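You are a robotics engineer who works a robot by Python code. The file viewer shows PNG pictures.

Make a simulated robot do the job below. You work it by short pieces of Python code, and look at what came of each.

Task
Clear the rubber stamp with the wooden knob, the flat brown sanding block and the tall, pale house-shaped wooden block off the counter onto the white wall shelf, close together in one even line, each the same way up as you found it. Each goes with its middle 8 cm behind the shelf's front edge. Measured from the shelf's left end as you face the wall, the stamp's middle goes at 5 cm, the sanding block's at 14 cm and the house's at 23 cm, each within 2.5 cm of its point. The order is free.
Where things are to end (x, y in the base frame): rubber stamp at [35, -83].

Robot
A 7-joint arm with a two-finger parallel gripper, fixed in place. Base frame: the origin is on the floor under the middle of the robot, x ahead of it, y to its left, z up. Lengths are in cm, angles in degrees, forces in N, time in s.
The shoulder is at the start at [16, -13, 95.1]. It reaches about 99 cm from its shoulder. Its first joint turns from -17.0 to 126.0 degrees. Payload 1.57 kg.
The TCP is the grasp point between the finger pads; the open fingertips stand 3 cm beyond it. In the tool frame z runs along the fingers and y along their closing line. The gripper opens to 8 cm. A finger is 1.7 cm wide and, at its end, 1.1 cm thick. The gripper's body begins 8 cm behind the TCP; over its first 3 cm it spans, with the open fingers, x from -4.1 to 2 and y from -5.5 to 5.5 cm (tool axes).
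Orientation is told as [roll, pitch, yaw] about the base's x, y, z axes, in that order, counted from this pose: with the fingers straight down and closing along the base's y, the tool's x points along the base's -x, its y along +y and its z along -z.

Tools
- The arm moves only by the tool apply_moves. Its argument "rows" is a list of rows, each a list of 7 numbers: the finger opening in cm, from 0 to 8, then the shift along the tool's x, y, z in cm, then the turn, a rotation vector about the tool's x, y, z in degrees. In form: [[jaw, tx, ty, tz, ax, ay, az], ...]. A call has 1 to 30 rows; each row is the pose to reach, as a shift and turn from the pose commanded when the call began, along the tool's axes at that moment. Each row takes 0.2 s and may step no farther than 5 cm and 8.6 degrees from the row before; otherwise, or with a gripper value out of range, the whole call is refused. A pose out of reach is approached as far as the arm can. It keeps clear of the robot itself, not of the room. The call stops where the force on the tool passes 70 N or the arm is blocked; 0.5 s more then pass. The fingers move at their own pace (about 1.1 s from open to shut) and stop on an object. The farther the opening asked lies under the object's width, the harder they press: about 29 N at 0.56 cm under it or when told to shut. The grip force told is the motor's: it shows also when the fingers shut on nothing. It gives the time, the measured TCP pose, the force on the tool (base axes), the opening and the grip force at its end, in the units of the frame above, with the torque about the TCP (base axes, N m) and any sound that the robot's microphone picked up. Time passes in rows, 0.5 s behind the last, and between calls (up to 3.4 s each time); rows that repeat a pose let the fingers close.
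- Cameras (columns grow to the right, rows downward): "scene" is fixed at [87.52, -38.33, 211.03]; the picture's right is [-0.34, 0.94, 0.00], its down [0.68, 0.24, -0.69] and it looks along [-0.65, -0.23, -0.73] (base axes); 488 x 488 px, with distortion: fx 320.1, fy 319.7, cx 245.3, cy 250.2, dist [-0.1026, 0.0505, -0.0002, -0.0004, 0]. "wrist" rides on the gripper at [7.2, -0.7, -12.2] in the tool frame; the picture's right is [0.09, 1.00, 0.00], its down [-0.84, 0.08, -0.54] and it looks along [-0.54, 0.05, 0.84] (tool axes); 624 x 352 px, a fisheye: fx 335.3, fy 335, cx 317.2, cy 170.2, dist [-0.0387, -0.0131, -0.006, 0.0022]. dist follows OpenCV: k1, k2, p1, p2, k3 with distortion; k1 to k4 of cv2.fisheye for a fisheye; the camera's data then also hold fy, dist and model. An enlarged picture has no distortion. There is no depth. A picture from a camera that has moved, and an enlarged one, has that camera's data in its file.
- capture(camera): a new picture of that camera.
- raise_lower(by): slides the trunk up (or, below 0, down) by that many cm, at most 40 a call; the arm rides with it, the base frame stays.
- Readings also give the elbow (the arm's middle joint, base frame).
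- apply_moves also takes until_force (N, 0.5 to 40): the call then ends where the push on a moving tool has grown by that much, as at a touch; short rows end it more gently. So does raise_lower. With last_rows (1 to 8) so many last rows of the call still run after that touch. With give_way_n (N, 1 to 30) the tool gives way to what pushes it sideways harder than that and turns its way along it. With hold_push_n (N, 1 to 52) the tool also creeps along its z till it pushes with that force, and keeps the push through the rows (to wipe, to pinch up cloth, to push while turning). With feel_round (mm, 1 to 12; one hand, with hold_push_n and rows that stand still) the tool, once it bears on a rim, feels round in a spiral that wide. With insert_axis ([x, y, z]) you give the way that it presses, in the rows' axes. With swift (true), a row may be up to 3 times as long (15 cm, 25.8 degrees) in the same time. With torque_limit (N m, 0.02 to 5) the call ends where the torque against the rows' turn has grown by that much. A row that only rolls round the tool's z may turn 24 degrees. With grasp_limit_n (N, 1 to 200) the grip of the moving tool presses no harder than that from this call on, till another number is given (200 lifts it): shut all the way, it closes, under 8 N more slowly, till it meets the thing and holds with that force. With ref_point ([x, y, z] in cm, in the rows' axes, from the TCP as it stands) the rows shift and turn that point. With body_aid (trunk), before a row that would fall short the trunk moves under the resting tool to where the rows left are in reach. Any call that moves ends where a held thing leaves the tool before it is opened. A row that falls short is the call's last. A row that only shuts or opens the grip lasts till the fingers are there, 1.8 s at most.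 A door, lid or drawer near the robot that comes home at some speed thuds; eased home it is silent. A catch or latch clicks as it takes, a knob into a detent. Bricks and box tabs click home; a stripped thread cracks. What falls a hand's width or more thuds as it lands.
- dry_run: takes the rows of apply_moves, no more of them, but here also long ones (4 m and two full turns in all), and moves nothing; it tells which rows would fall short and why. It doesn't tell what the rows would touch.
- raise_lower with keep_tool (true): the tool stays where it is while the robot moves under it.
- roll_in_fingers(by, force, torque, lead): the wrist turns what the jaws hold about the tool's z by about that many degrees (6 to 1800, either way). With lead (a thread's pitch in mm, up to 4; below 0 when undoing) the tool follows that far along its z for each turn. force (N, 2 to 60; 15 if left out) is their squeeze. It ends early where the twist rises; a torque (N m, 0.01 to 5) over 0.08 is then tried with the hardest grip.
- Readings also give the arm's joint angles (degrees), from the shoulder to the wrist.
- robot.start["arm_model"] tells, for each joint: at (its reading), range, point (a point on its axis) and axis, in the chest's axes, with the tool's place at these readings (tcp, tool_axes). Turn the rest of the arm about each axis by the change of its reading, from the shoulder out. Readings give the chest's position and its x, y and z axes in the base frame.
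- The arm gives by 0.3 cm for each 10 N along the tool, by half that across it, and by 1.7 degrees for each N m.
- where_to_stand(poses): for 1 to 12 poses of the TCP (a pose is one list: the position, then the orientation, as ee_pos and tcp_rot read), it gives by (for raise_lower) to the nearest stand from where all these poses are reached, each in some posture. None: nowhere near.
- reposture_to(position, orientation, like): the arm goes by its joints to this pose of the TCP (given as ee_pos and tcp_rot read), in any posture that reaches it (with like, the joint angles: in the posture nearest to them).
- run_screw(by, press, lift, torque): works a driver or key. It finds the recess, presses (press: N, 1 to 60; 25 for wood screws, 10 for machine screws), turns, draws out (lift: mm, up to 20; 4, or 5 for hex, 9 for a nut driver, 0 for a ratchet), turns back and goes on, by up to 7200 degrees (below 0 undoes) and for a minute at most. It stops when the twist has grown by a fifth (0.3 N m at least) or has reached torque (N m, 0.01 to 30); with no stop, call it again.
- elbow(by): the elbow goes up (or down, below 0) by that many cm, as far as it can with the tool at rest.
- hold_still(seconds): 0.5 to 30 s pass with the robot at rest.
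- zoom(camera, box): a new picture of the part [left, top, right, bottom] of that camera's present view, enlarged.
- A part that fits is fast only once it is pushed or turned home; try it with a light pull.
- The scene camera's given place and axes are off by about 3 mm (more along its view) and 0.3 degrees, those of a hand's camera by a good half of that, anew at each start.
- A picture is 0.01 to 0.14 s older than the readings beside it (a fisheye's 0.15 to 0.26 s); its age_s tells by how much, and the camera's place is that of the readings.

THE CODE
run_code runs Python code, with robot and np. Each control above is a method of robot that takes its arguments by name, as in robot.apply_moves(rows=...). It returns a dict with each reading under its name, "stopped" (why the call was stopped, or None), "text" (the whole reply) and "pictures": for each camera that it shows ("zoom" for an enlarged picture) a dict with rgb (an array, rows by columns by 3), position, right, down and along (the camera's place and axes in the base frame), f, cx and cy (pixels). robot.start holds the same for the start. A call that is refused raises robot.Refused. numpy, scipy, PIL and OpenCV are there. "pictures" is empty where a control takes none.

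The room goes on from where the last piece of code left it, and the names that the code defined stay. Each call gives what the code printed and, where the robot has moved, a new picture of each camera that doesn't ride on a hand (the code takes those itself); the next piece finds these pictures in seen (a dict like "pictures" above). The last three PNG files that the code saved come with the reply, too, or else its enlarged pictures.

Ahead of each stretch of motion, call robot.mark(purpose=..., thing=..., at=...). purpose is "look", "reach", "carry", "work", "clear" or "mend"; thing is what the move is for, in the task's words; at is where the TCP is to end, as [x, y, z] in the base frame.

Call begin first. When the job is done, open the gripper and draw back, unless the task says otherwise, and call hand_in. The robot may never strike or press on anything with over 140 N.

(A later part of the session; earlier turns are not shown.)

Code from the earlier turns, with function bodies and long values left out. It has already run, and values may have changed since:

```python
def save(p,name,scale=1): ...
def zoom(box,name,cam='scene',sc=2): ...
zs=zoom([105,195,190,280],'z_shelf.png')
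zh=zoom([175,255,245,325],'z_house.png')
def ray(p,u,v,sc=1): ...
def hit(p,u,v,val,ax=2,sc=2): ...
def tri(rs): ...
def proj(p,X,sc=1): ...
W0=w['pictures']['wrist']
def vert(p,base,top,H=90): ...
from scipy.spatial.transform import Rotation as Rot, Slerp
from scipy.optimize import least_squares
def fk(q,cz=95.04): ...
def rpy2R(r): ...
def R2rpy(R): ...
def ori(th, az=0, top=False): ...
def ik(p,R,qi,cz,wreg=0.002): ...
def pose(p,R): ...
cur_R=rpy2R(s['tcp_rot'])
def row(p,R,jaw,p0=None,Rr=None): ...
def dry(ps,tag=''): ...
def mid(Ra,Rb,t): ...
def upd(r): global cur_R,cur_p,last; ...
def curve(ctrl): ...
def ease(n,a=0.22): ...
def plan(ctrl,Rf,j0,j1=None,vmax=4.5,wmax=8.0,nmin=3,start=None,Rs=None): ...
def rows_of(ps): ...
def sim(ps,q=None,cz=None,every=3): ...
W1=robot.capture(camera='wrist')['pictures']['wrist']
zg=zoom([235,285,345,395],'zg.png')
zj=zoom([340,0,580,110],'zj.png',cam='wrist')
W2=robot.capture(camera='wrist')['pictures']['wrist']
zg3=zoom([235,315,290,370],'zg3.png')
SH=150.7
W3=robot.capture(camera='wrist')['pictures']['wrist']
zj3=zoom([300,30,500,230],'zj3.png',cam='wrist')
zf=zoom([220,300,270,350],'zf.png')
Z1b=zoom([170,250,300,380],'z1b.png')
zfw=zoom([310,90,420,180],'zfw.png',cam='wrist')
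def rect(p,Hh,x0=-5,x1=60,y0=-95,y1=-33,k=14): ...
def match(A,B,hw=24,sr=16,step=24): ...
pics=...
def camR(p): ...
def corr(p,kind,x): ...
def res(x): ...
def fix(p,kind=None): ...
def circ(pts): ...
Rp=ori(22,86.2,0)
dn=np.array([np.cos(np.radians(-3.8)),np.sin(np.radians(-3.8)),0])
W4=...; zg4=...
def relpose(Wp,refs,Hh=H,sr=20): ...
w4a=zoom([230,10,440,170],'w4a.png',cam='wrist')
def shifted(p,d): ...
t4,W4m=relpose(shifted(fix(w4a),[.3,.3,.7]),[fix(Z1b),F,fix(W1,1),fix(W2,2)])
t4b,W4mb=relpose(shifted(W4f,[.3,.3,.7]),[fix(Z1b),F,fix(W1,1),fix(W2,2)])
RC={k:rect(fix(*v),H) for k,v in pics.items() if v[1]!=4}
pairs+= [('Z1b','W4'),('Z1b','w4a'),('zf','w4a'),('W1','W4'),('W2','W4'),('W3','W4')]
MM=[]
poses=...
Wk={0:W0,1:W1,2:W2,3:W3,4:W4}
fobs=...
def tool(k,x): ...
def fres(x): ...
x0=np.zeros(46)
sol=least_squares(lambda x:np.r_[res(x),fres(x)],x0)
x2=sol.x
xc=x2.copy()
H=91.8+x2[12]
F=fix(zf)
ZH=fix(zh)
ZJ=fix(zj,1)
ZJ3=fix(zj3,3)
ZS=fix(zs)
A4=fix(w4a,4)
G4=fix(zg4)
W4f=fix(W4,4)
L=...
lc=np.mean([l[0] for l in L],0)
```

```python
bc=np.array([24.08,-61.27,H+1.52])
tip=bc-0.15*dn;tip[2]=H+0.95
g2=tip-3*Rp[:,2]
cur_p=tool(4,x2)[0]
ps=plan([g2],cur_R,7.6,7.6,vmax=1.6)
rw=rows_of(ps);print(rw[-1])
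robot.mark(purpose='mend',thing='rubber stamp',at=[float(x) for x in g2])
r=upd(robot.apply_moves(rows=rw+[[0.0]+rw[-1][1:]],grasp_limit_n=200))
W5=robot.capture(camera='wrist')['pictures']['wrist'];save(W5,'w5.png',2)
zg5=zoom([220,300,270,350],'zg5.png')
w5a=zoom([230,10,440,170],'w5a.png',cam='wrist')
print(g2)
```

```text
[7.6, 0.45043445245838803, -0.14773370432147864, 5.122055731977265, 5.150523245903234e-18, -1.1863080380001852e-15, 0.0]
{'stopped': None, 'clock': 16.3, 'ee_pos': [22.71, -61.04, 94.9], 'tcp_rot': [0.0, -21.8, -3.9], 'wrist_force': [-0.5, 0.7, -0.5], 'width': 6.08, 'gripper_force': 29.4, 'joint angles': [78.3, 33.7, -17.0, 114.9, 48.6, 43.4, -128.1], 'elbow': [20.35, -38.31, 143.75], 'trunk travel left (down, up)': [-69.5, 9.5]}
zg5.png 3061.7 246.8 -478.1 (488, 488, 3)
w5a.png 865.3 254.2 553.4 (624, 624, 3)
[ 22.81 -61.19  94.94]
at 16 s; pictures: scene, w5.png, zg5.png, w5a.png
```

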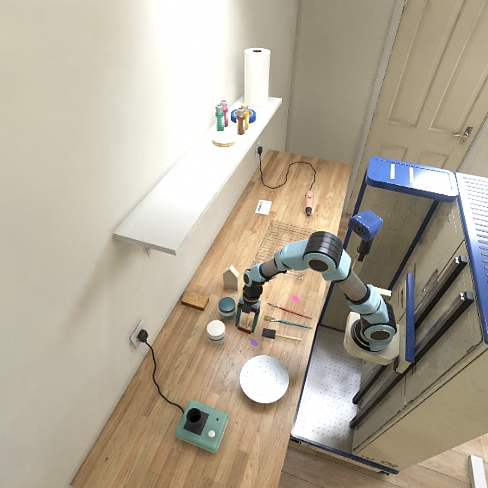

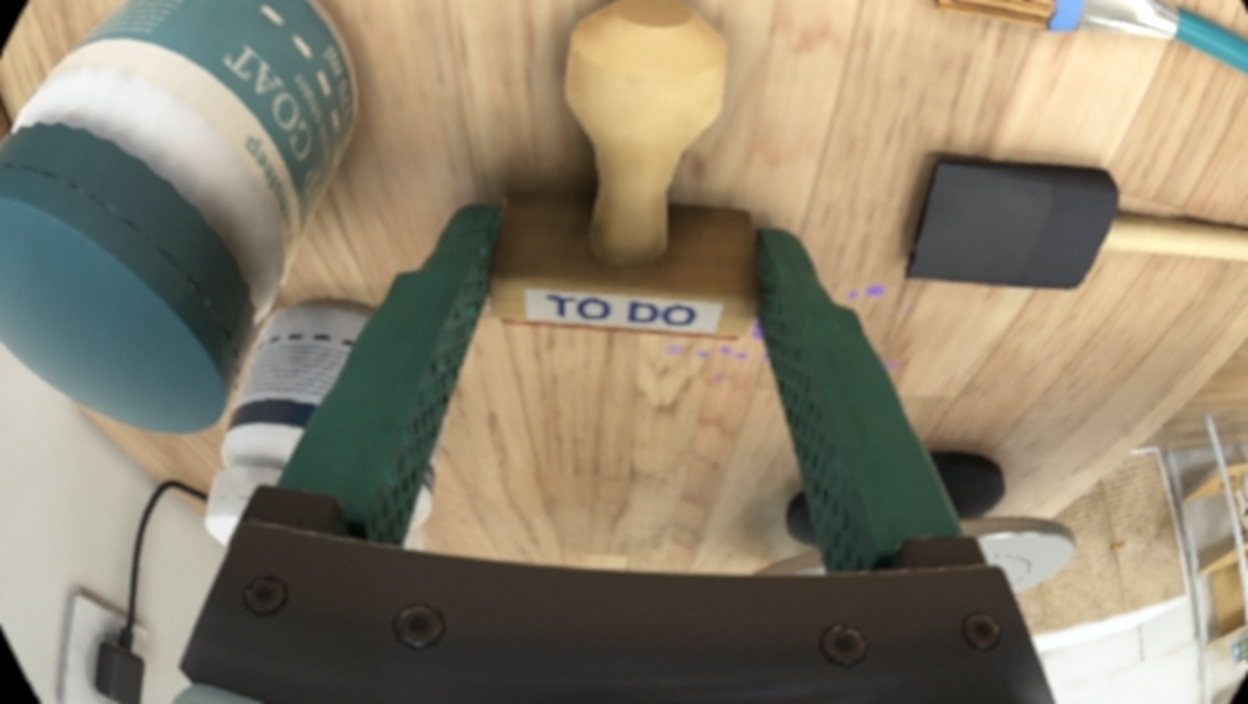

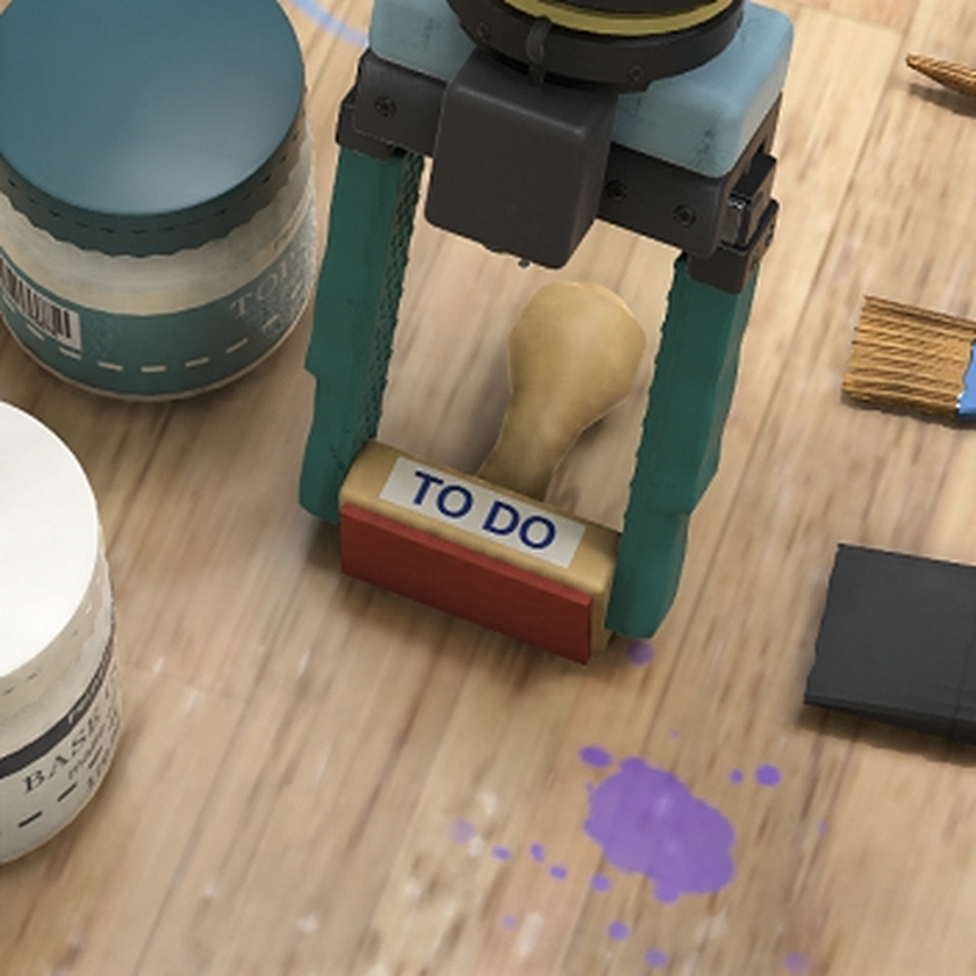

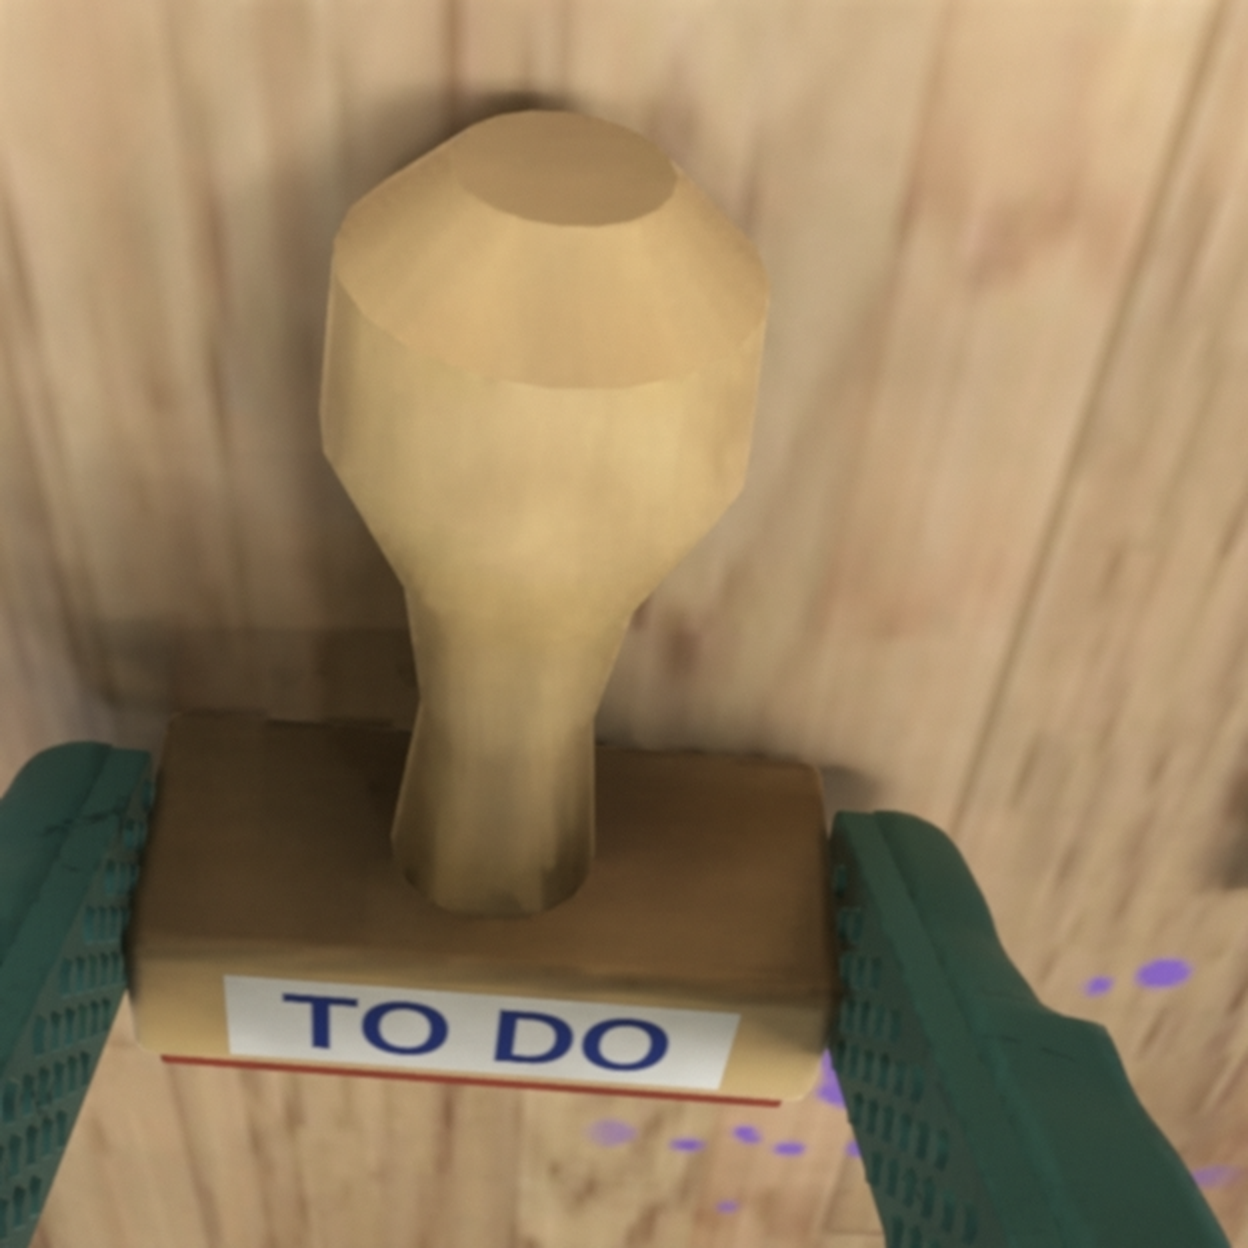

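```python
bt=cur_R.T@(np.array([25.14,-61.22,92.73])-np.array([22.78,-61.08,94.92]));bt[1]=0;print('bottom in tool',bt,'up in tool',cur_R.T@(-dn))
Rpl=ori(68.1,0,1)
pst=np.array([35,-83,SH])-Rpl@bt;print(pst)
robot.mark(purpose='carry',thing='rubber stamp',at=[float(x) for x in pst])
r=upd(robot.raise_lower(by=9.5))
w6a=zoom([230,10,440,170],'w6a.png',cam='wrist')
Ra=cur_R.copy()
ps=plan([[25,-61,118],[31,-63,140],[33,-64,158],[34,-72,160],pst+[0,0.6,2.8]],lambda u:mid(Ra,Rpl,min(1,u/0.78)),0)
print(len(ps));sim(ps,every=2);print(robot.dry_run(rows=rows_of(ps))['text'])
```

```text
bottom in tool [-1.38  0.    2.91] up in tool [ 0.93 -0.   -0.37]
[ 35.   -80.81 153.07]
{'stopped': None, 'clock': 18.0, 'ee_pos': [22.74, -61.13, 104.34], 'tcp_rot': [0.1, -21.8, -3.9], 'wrist_force': [-1.0, 0.2, -0.5], 'width': 6.08, 'gripper_force': 29.0, 'joint angles': [78.1, 33.9, -17.4, 114.8, 48.8, 43.6, -128.4], 'elbow': [20.02, -38.21, 152.93], 'trunk travel left (down, up)': [-79.0, 0.0]}
w6a.png 865.3 254.2 553.4 (624, 624, 3)
26
0 [ 22.8 -61.1 104.6] [  78.   34.  -18.  115.   48.   44. -128.] 0.0 elbow [ 20. -38. 153.] wrist [ 15. -61. 126.]
2 [ 23.2 -61.1 107. ] [  74.   30.  -19.  115.   44.   42. -127.] 0.0 elbow [ 21. -36. 155.] wrist [ 16. -60. 128.]
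4 [ 24.1 -61.2 111.6] [  67.   23.  -23.  116.   35.   39. -122.] 0.0 elbow [ 22. -31. 157.] wrist [ 19. -58. 133.]
6 [ 25.4 -61.4 118.1] [  56.   15.  -28.  116.   18.   37. -114.] 0.0 elbow [ 22. -26. 159.] wrist [ 23. -56. 140.]
8 [ 26.9 -61.7 124.7] [  47.    9.  -31.  114.   -2.   37. -104.] 0.0 elbow [ 21. -21. 161.] wrist [ 27. -53. 146.]
10 [ 28.4 -62.2 131.3] [ 41.   3. -30. 111. -20.  39. -98.] 0.0 elbow [ 19. -18. 162.] wrist [ 30. -51. 150.]
12 [ 29.9 -62.7 137.9] [ 38.  -1. -27. 108. -35.  42. -97.] 0.0 elbow [ 17. -16. 162.] wrist [ 32. -48. 155.]
14 [ 31.2 -63.2 144.5] [  36.   -4.  -24.  105.  -46.   43. -101.] 0.0 elbow [ 16. -15. 162.] wrist [ 34. -46. 159.]
16 [ 32.3 -64.2 151.2] [  35.   -6.  -23.  101.  -53.   41. -109.] 0.0 elbow [ 15. -14. 162.] wrist [ 34. -45. 162.]
18 [ 33.2 -67.1 157.1] [  36.   -3.  -25.   94.  -53.   36. -123.] 0.0 elbow [ 16. -15. 162.] wrist [ 33. -46. 165.]
20 [ 34.1 -73.3 158.4] [  42.    6.  -27.   81.  -37.   33. -136.] 0.0 elbow [ 21. -20. 161.] wrist [ 34. -52. 167.]
22 [ 34.7 -77.8 157. ] [  47.   13.  -25.   76.  -30.   30. -142.] 0.0 elbow [ 23. -23. 160.] wrist [ 35. -57. 165.]
24 [ 35. -80. 156.] [  50.   16.  -24.   73.  -27.   29. -143.] 0.0 elbow [ 24. -25. 159.] wrist [ 35. -59. 164.]
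25 [ 35.  -80.2 155.9] [  50.   17.  -24.   73.  -27.   29. -143.] 0.0 elbow [ 24. -25. 159.] wrist [ 35. -59. 164.]
every row is in reach
at 18 s; pictures: scene, w6a.png
```

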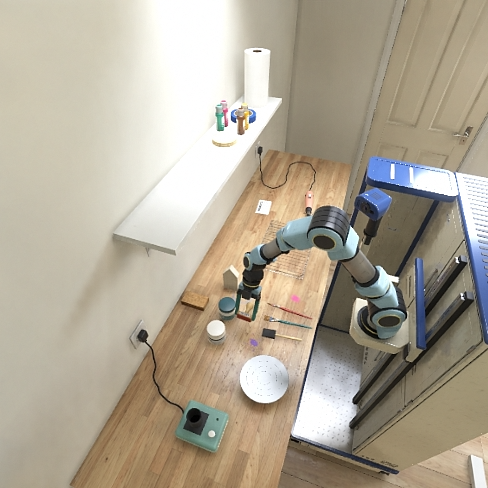

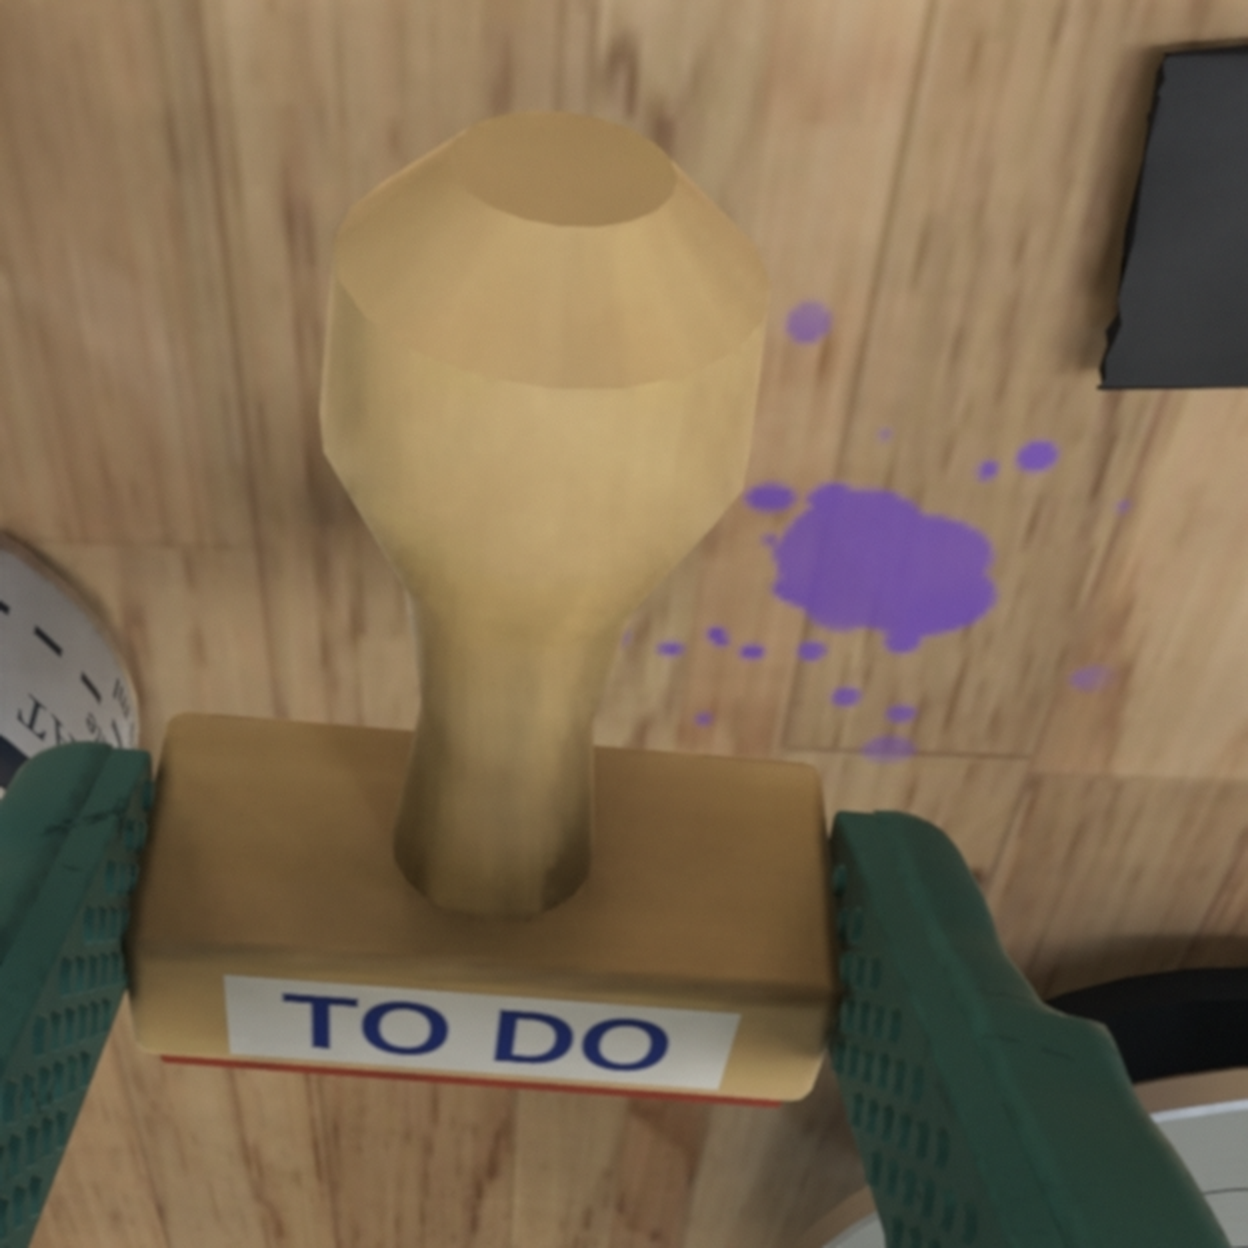

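```python
ps=plan([[25,-61,118],[31,-63,140],[33,-64,158],[34,-72,160],pst+[0,0.3,2.2]],lambda u:mid(Ra,Rpl,min(1,u/0.78)),0)
r=upd(robot.apply_moves(rows=rows_of(ps)))
W7=robot.capture(camera='wrist')['pictures']['wrist'];save(W7,'w7.png',2)
zg7=zoom([105,180,190,265],'zg7.png')
W7f=fix(W7)
print(proj(W7f,[[40,-75,SH],[40,-83,SH],[40,-90,SH],[40,-94.7,SH],[20,-75,SH],[10,-75,SH]],2))
```

```text
{'stopped': None, 'clock': 24.1, 'ee_pos': [34.89, -80.39, 155.27], 'tcp_rot': [-0.9, 68.1, 89.2], 'wrist_force': [0.0, 0.3, -0.5], 'width': 6.08, 'gripper_force': 28.9, 'joint angles': [46.7, 17.0, -29.3, 73.6, -23.3, 27.6, -145.3], 'elbow': [24.91, -25.39, 158.94], 'trunk travel left (down, up)': [-79.0, 0.0]}
zg7.png 1774.6 795.4 401.1 (488, 488, 3)
[[ 397.13  596.04]
 [ 450.02  323.11]
 [ 491.76  165.97]
 [ 513.78   93.91]
 [1105.76  587.96]
 [1247.15  549.44]]
at 24 s; pictures: scene, w7.png, zg7.png
```

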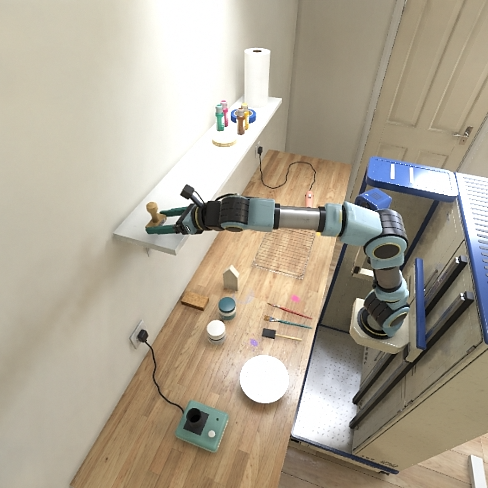

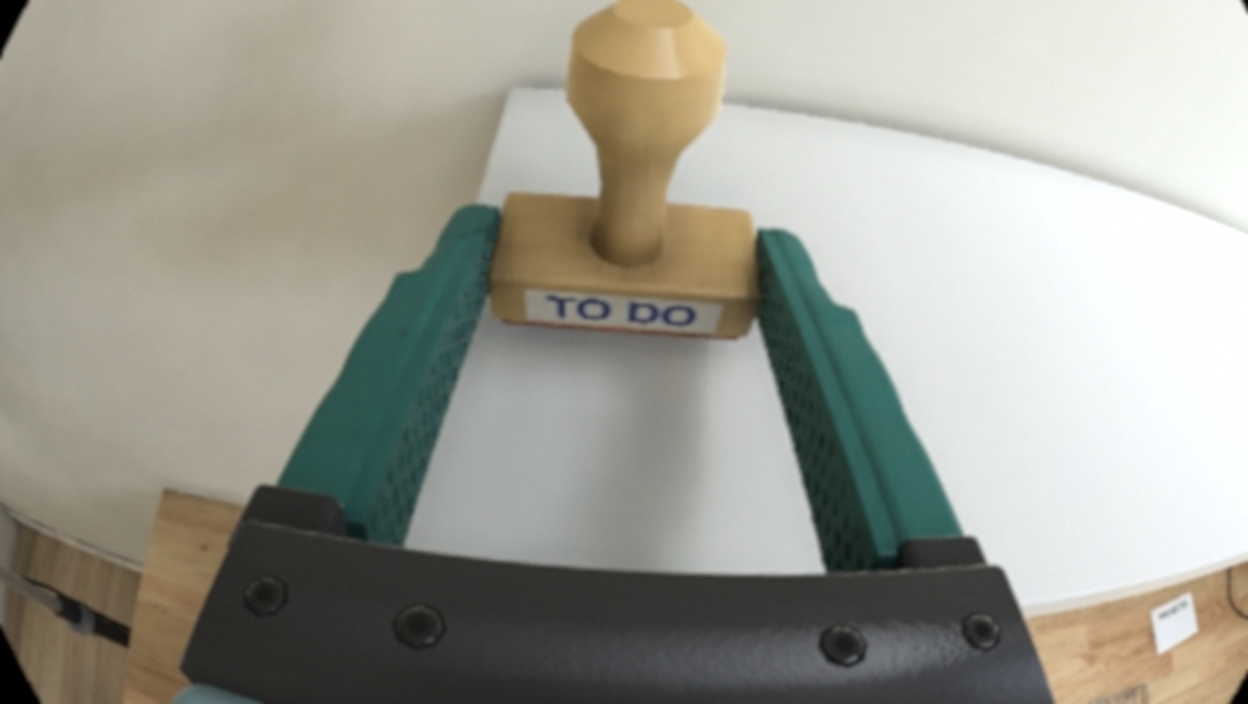

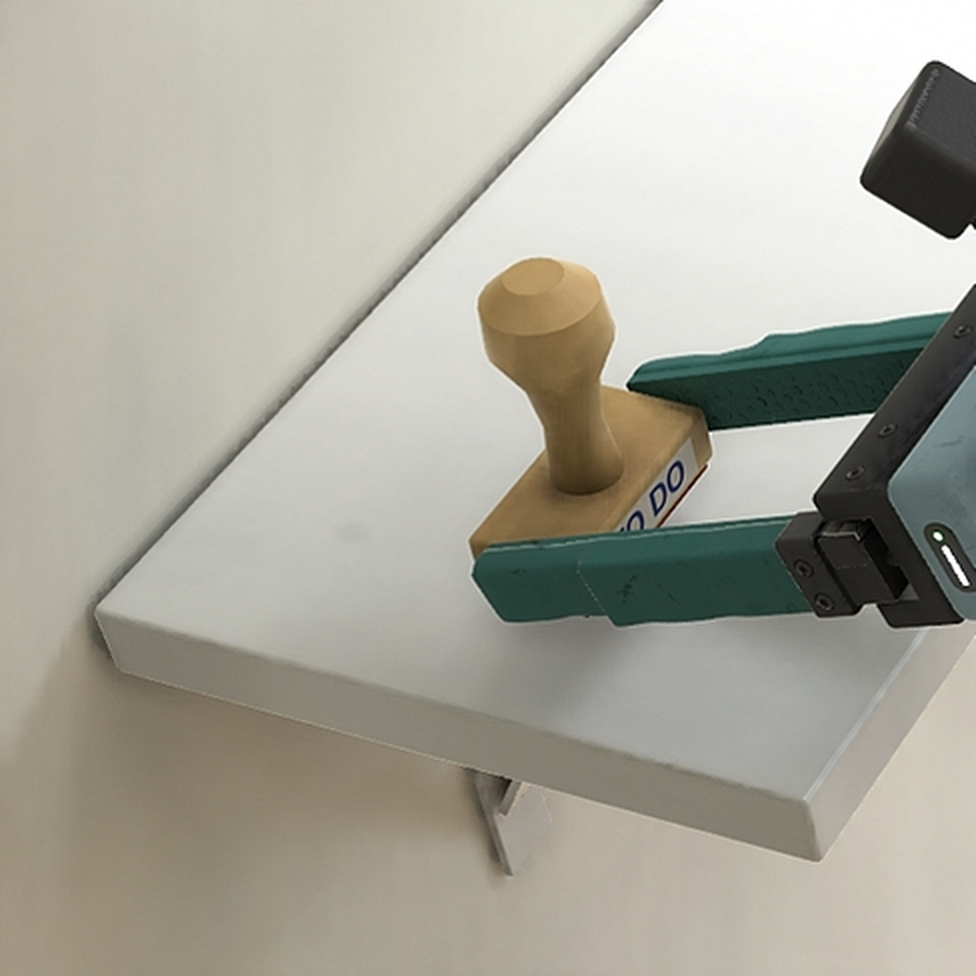

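```python
print(tri([ray(W7f,511,88,2),ray(ZS,92,440,2)]),hit(W7f,1105,594,SH),hit(W7f,480,195,SH))
def lower(target,R,jaw,extra=0.7,force=3):
    a=np.array(target,float);p0=cur_p.copy()
    zs_=[z for z in (1.5,1.0,0.65,0.4,0.2,0.0,-0.2,-0.4,-0.55,-0.7) if z<p0[2]-a[2]-0.2 and z>=-extra]
    rw=[]
    for i,z in enumerate(zs_):
        t=min(1,(i+1)/2);p=p0+(a-p0)*t;p[2]=a[2]+z;rw.append(row(p,R,jaw))
    return upd(robot.apply_moves(rows=rw,until_force=force))
r=lower(pst,Rpl,0);print(r['text'])
w8a=zoom([230,10,440,170],'w8a.png',cam='wrist')
zg8=zoom([105,180,190,265],'zg8.png')
```

```text
(array([ 40.14, -94.63, 150.91]), [0.11, 0.11]) [ 20.08 -74.81 150.7 ] [ 40.12 -88.44 150.7 ]
{'stopped': "stopped in row 7: the force on the tool changed by as much as was asked; the commanded pose now lies on the row's line, as far along as the tool got", 'clock': 26.1, 'ee_pos': [35.14, -80.77, 153.33], 'tcp_rot': [0.4, 68.2, 90.3], 'wrist_force': [0.5, -1.4, 0.4], 'width': 6.08, 'gripper_force': 29.2, 'joint angles': [45.3, 17.5, -30.9, 76.5, -25.7, 24.7, -142.5], 'elbow': [25.45, -25.18, 158.69], 'trunk travel left (down, up)': [-79.0, 0.0]}
clock: 26.1
ee_pos: [35.14, -80.77, 153.33]
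tcp_rot: [0.4, 68.2, 90.3]
wrist_force: [0.5, -1.4, 0.4]
ft_torque: [-0.01, -0.01, 0.0]
width: 6.08
gripper_force: 29.2
joint angles: [45.3, 17.5, -30.9, 76.5, -25.7, 24.7, -142.5]
elbow: [25.45, -25.18, 158.69]
joints allow a turn about the tool's z of: [360.0, -40.0]
trunk travel left (down, up): [-79.0, 0.0]
chest position: [16.06, -0.1, 121.42]
chest axes: [[1.0, 0.0, -0.0003], [0.0, 1.0, 0.0003], [0.0003, -0.0003, 1.0]]
stopped in row 7: the force on the tool changed by as much as was asked; the commanded pose now lies on the row's line, as far along as the tool got
w8a.png 865.3 254.2 553.4 (624, 624, 3)
zg8.png 1774.6 795.4 401.1 (488, 488, 3)
at 26 s; pictures: scene, w8a.png, zg8.png
```

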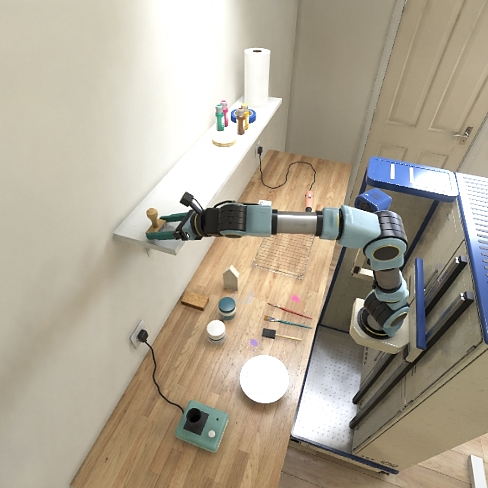

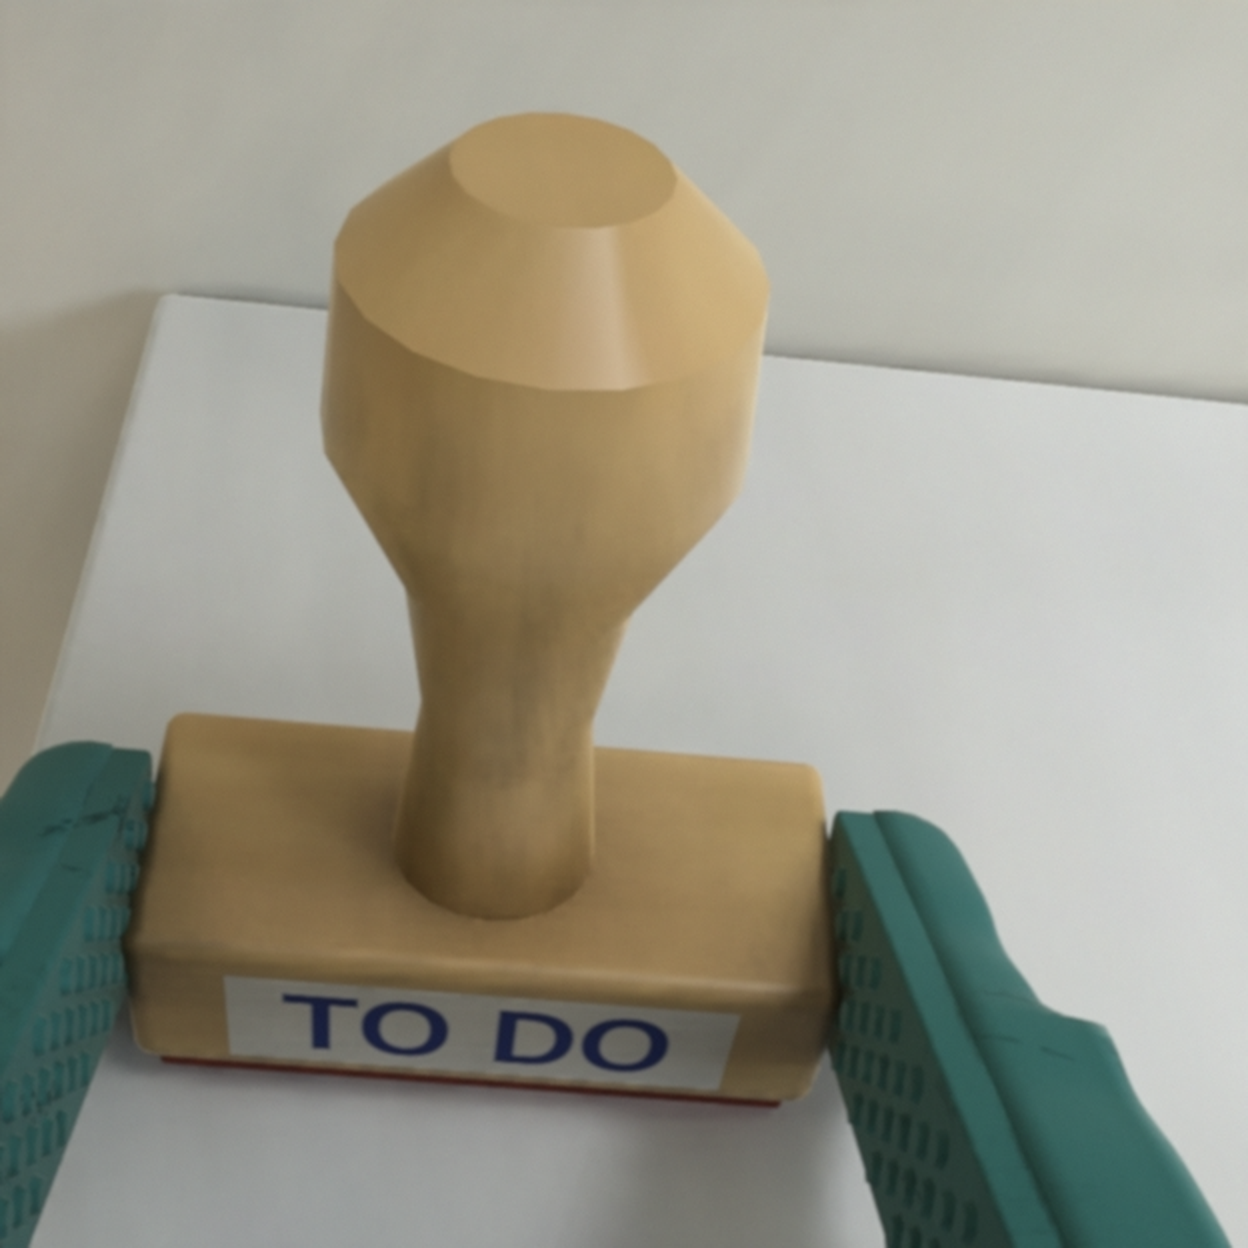

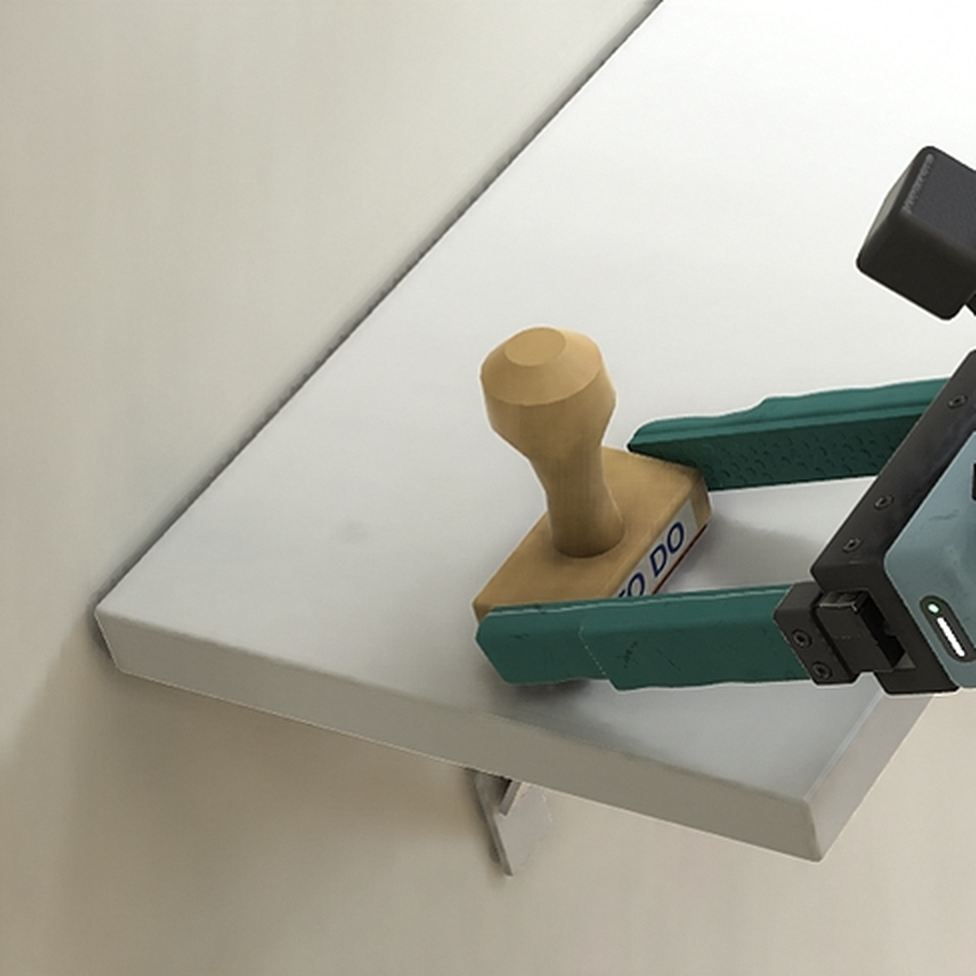

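```python
SH=150.9
back=np.array([34,-67,156.0])
robot.mark(purpose='clear',thing='rubber stamp',at=[float(x) for x in back])
Ra=cur_R.copy()
ps=plan([cur_p+[0,5,2.2],cur_p+[0,9.5,3.3],back],lambda u:mid(Ra,ori(64,0,1),max(0,(u-.4)/.6) if u<1 else 1),7.7,vmax=3.5)
r=upd(robot.apply_moves(rows=[[7.7,0,0,0,0,0,0]]+rows_of(ps)))
zg9=zoom([105,180,190,265],'zg9.png')
W9=robot.capture(camera='wrist')['pictures']['wrist'];save(W9,'w9.png',2)
Rb=ori(41,0,1);gb=np.array([18.55,-85.85,H+3.3]);preb=gb+[0,0,5.5]
psb=plan([[31,-64,142],[22,-67,120],[18.55,-84,110],preb],Rb,7.7,8)
print(len(psb));sim(psb,every=2)
pb=np.array([26,-82.2,SH+3.3])
ex=[row(gb,Rb,8),row(gb+[0,0,12],Rb,8),row([22,-62,125],Rb,8),row([25,-60,157],Rb,8),row([26,-72,158],Rb,8),row(pb+[0,0.3,1.3],Rb,8),row(pb,Rb,8)]
print(robot.dry_run(rows=rows_of(psb)+ex)['text'])
```

```text
{'stopped': None, 'clock': 28.7, 'ee_pos': [33.81, -66.79, 156.3], 'tcp_rot': [-0.2, 64.2, 90.1], 'wrist_force': [-0.3, 0.9, 0.4], 'width': 7.68, 'gripper_force': 0.1, 'joint angles': [29.0, -2.7, -31.7, 91.9, -46.3, 38.5, -128.4], 'elbow': [16.13, -15.69, 161.78], 'trunk travel left (down, up)': [-79.0, 0.0]}
zg9.png 1774.6 795.4 401.1 (488, 488, 3)
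19
0 [ 33.7 -66.7 155.8] [  29.   -3.  -31.   93.  -47.   38. -128.] 0.0 elbow [ 16. -15. 162.] wrist [ 34. -46. 166.]
2 [ 32.8 -66.  151.8] [  30.   -5.  -31.  100.  -51.   35. -122.] 0.0 elbow [ 15. -15. 162.] wrist [ 33. -46. 162.]
4 [ 30.8 -65.4 144.1] [  32.   -5.  -31.  111.  -59.   28. -113.] 0.0 elbow [ 15. -15. 162.] wrist [ 31. -46. 155.]
6 [ 28.2 -65.9 135.8] [  36.   -2.  -34.  120.  -70.   18. -100.] 0.0 elbow [ 16. -16. 162.] wrist [ 28. -47. 148.]
8 [ 25.3 -68.  127.9] [  46.    7.  -32.  124. -104.    8.  -65.] 0.01 elbow [ 20. -20. 161.] wrist [ 25. -50. 141.]
10 [ 22.5 -72.  120.8] [  80.   17.   -1.  121. -140.   10.  -34.] 0.0 elbow [ 19. -28. 159.] wrist [ 22. -55. 135.]
12 [ 20.4 -77.5 114.4] [  88.   29.    4.  112. -146.   10.  -32.] 0.0 elbow [ 17. -36. 155.] wrist [ 20. -61. 130.]
14 [ 19.  -82.8 107.7] [  89.   41.    4.  101. -147.    7.  -32.] 0.0 elbow [ 17. -42. 150.] wrist [ 19. -67. 124.]
16 [ 18.6 -85.4 102. ] [  89.   49.    3.   94. -147.    6.  -33.] 0.0 elbow [ 17. -46. 145.] wrist [ 19. -70. 119.]
18 [ 18.6 -85.8 100. ] [  89.   51.    3.   92. -147.    6.  -33.] 0.0 elbow [ 17. -47. 144.] wrist [ 19. -71. 117.]
every row is in reach
at 29 s; pictures: scene, zg9.png, w9.png
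```

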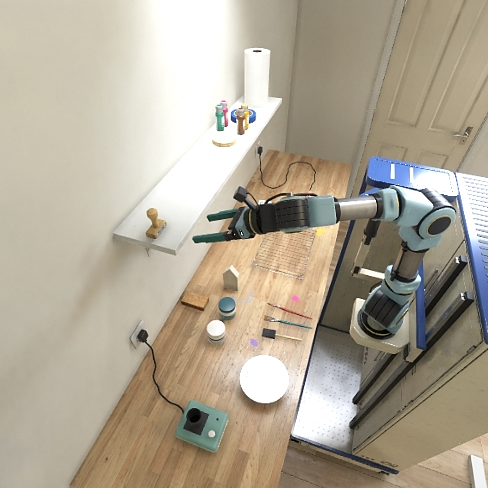

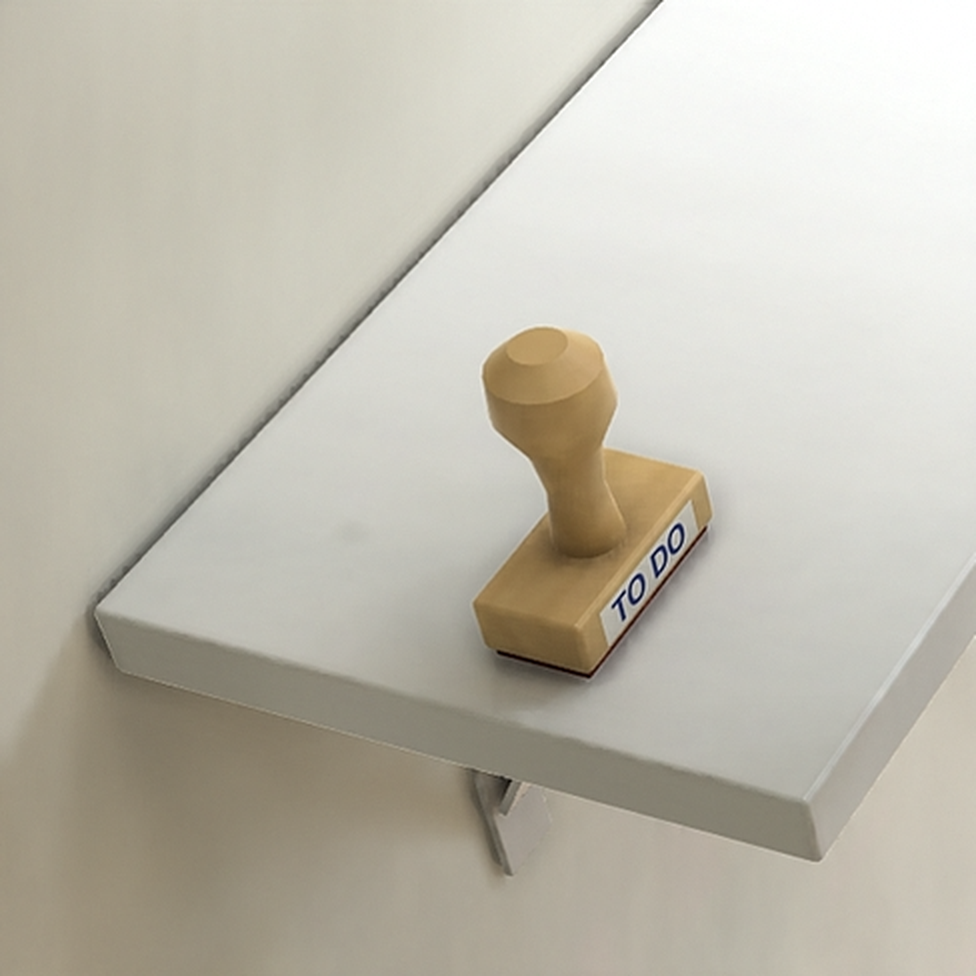

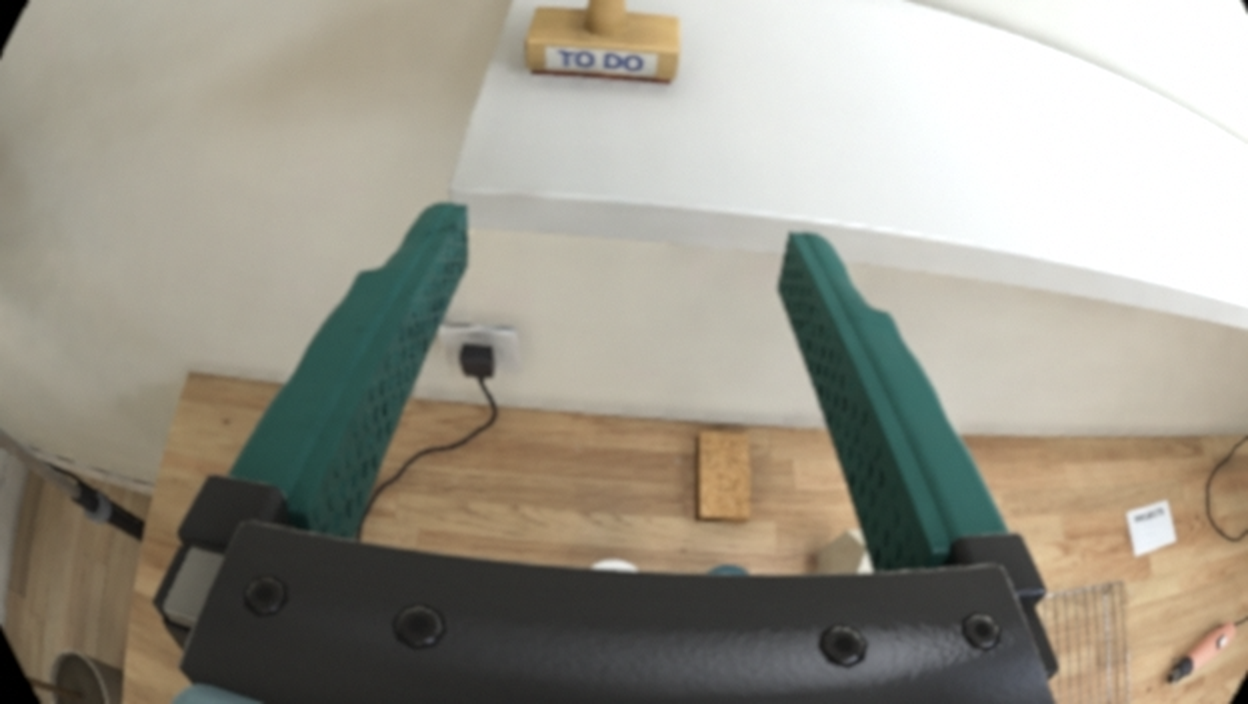

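```python
G9=fix(zg9);c_=[hit(G9,*q,SH) for q in[(497,654),(588,680),(706,533)]];print(c_,(c_[0]+c_[2])/2,hit(G9,807,802,SH))
robot.mark(purpose='reach',thing='sanding block',at=[float(x) for x in gb])
r=upd(robot.apply_moves(rows=rows_of(psb)))
W10=robot.capture(camera='wrist')['pictures']['wrist'];save(W10,'w10.png',2)
zg10=zoom([170,250,250,330],'zg10.png')
```

```text
[array([ 38.23, -84.37, 150.9 ]), array([ 38.27, -81.83, 150.9 ]), array([ 32.63, -81.77, 150.9 ])] [ 35.43 -83.07 150.9 ] [ 40.11 -74.91 150.9 ]
{'stopped': None, 'clock': 33.5, 'ee_pos': [18.35, -85.86, 99.62], 'tcp_rot': [0.3, 41.0, 90.1], 'wrist_force': [0.1, 0.3, 0.5], 'width': 8.0, 'gripper_force': 0.1, 'joint angles': [91.1, 51.8, 5.0, 92.6, -140.8, 7.0, -40.1], 'elbow': [15.82, -47.07, 143.48], 'trunk travel left (down, up)': [-79.0, 0.0]}
zg10.png 1927.1 459.1 0.9 (488, 488, 3)
at 34 s; pictures: scene, w10.png, zg10.png
```

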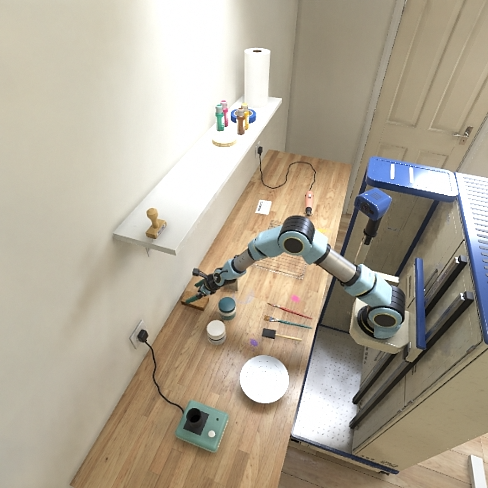

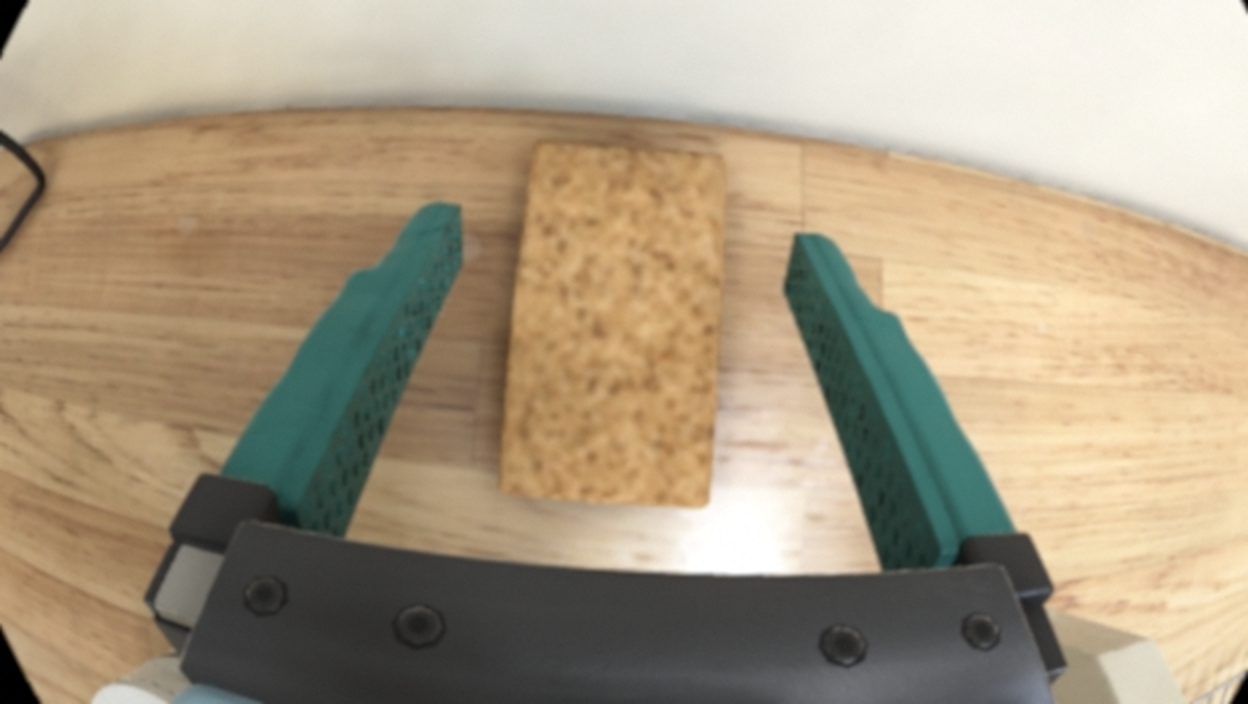

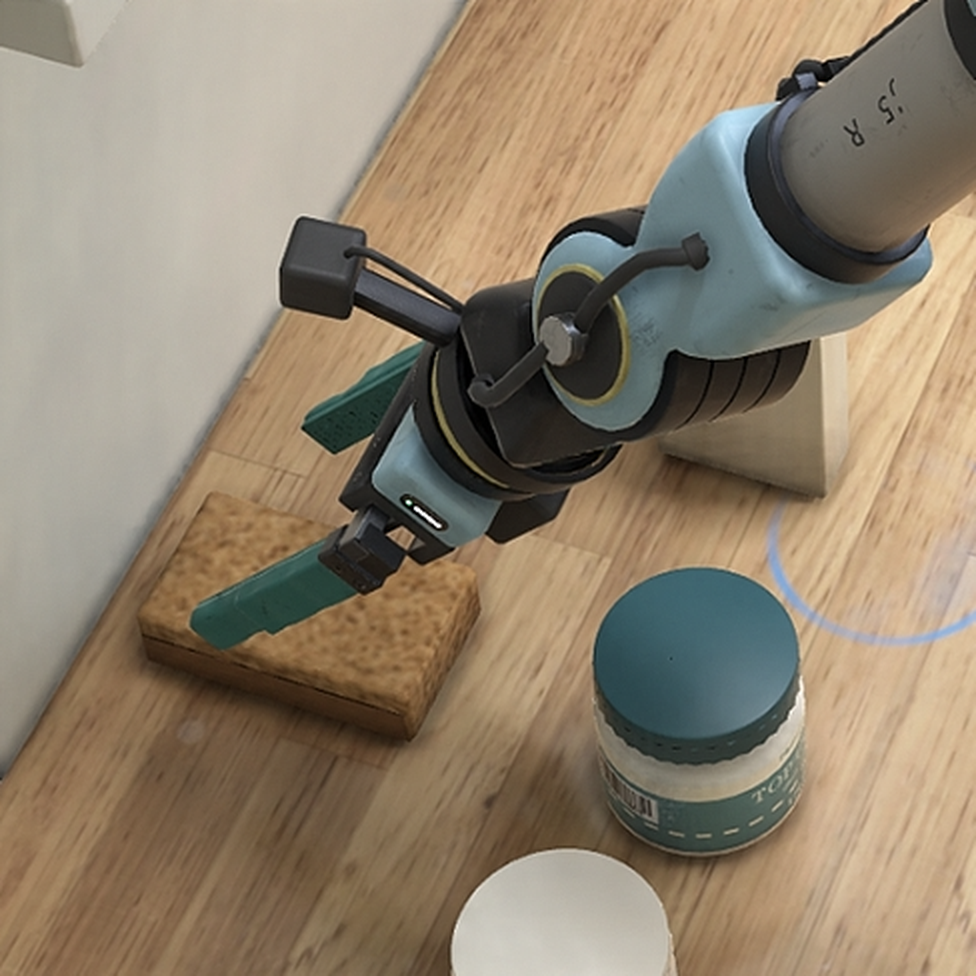

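```python
W10f=fix(W10);G10=fix(zg10)
t10,W10m=relpose(W10f,[ZH,fix(Z1b),ZJ])
C=[hit(W10f,*q,94.0) for q in[(534,140),(726,153),(709,508),(500,496)]];print(C,np.mean(C,0))
C=[hit(W10m,*q,94.0) for q in[(534,140),(726,153),(709,508),(500,496)]];print(C,np.mean(C,0))
print(tri([ray(W10m,534,140,2),ray(ZH,87,638,2)]),tri([ray(W10m,500,496,2),ray(ZH,396,738,2)]))
print('tip',proj(G10,[cur_p+cur_R@np.array([x,4.05,2.92]) for x in(.83,-.83)],2))
for q in [(497,545),(553,522),(570,492)]:
    X=hit(G10,*q,cur_p[0]+1.7,0);print('box',X,cur_R.T@(X-cur_p))
print('jar edge in tool at grasp',Rb.T@(np.array([19.1,-74.35,99.0])-gb))
```

```text
185 cam shift [ 0.44  0.25  0.8   0.02 -0.1  -0.01] res 0.22 tcp in map [ 18.82 -85.61 100.42] minus reading [0.47 0.25 0.8 ]
[array([ 21.38, -91.87,  94.  ]), array([ 15.39, -92.  ,  94.  ]), array([ 15.37, -81.2 ,  94.  ]), array([ 21.33, -81.12,  94.  ])] [ 18.37 -86.55  94.  ]
[array([ 21.96, -91.99,  94.  ]), array([ 15.72, -92.12,  94.  ]), array([ 15.7 , -80.87,  94.  ]), array([ 21.91, -80.79,  94.  ])] [ 18.82 -86.44  94.  ]
(array([ 21.88, -91.65,  94.61]), [0.04, 0.04]) (array([ 21.87, -80.87,  94.45]), [0.04, 0.04])
tip [[300.73 426.53]
 [334.93 453.73]]
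box [ 20.05 -77.57 103.28] [-3.85 -1.67 -8.21]
box [ 20.05 -75.34 105.65] [ -3.99  -1.66 -11.46]
box [ 20.05 -74.59 107.67] [ -3.22  -1.65 -13.48]
jar edge in tool at grasp [ -5.73  -0.55 -10.94]
at 34 s; pictures: none, as the robot has not moved
```

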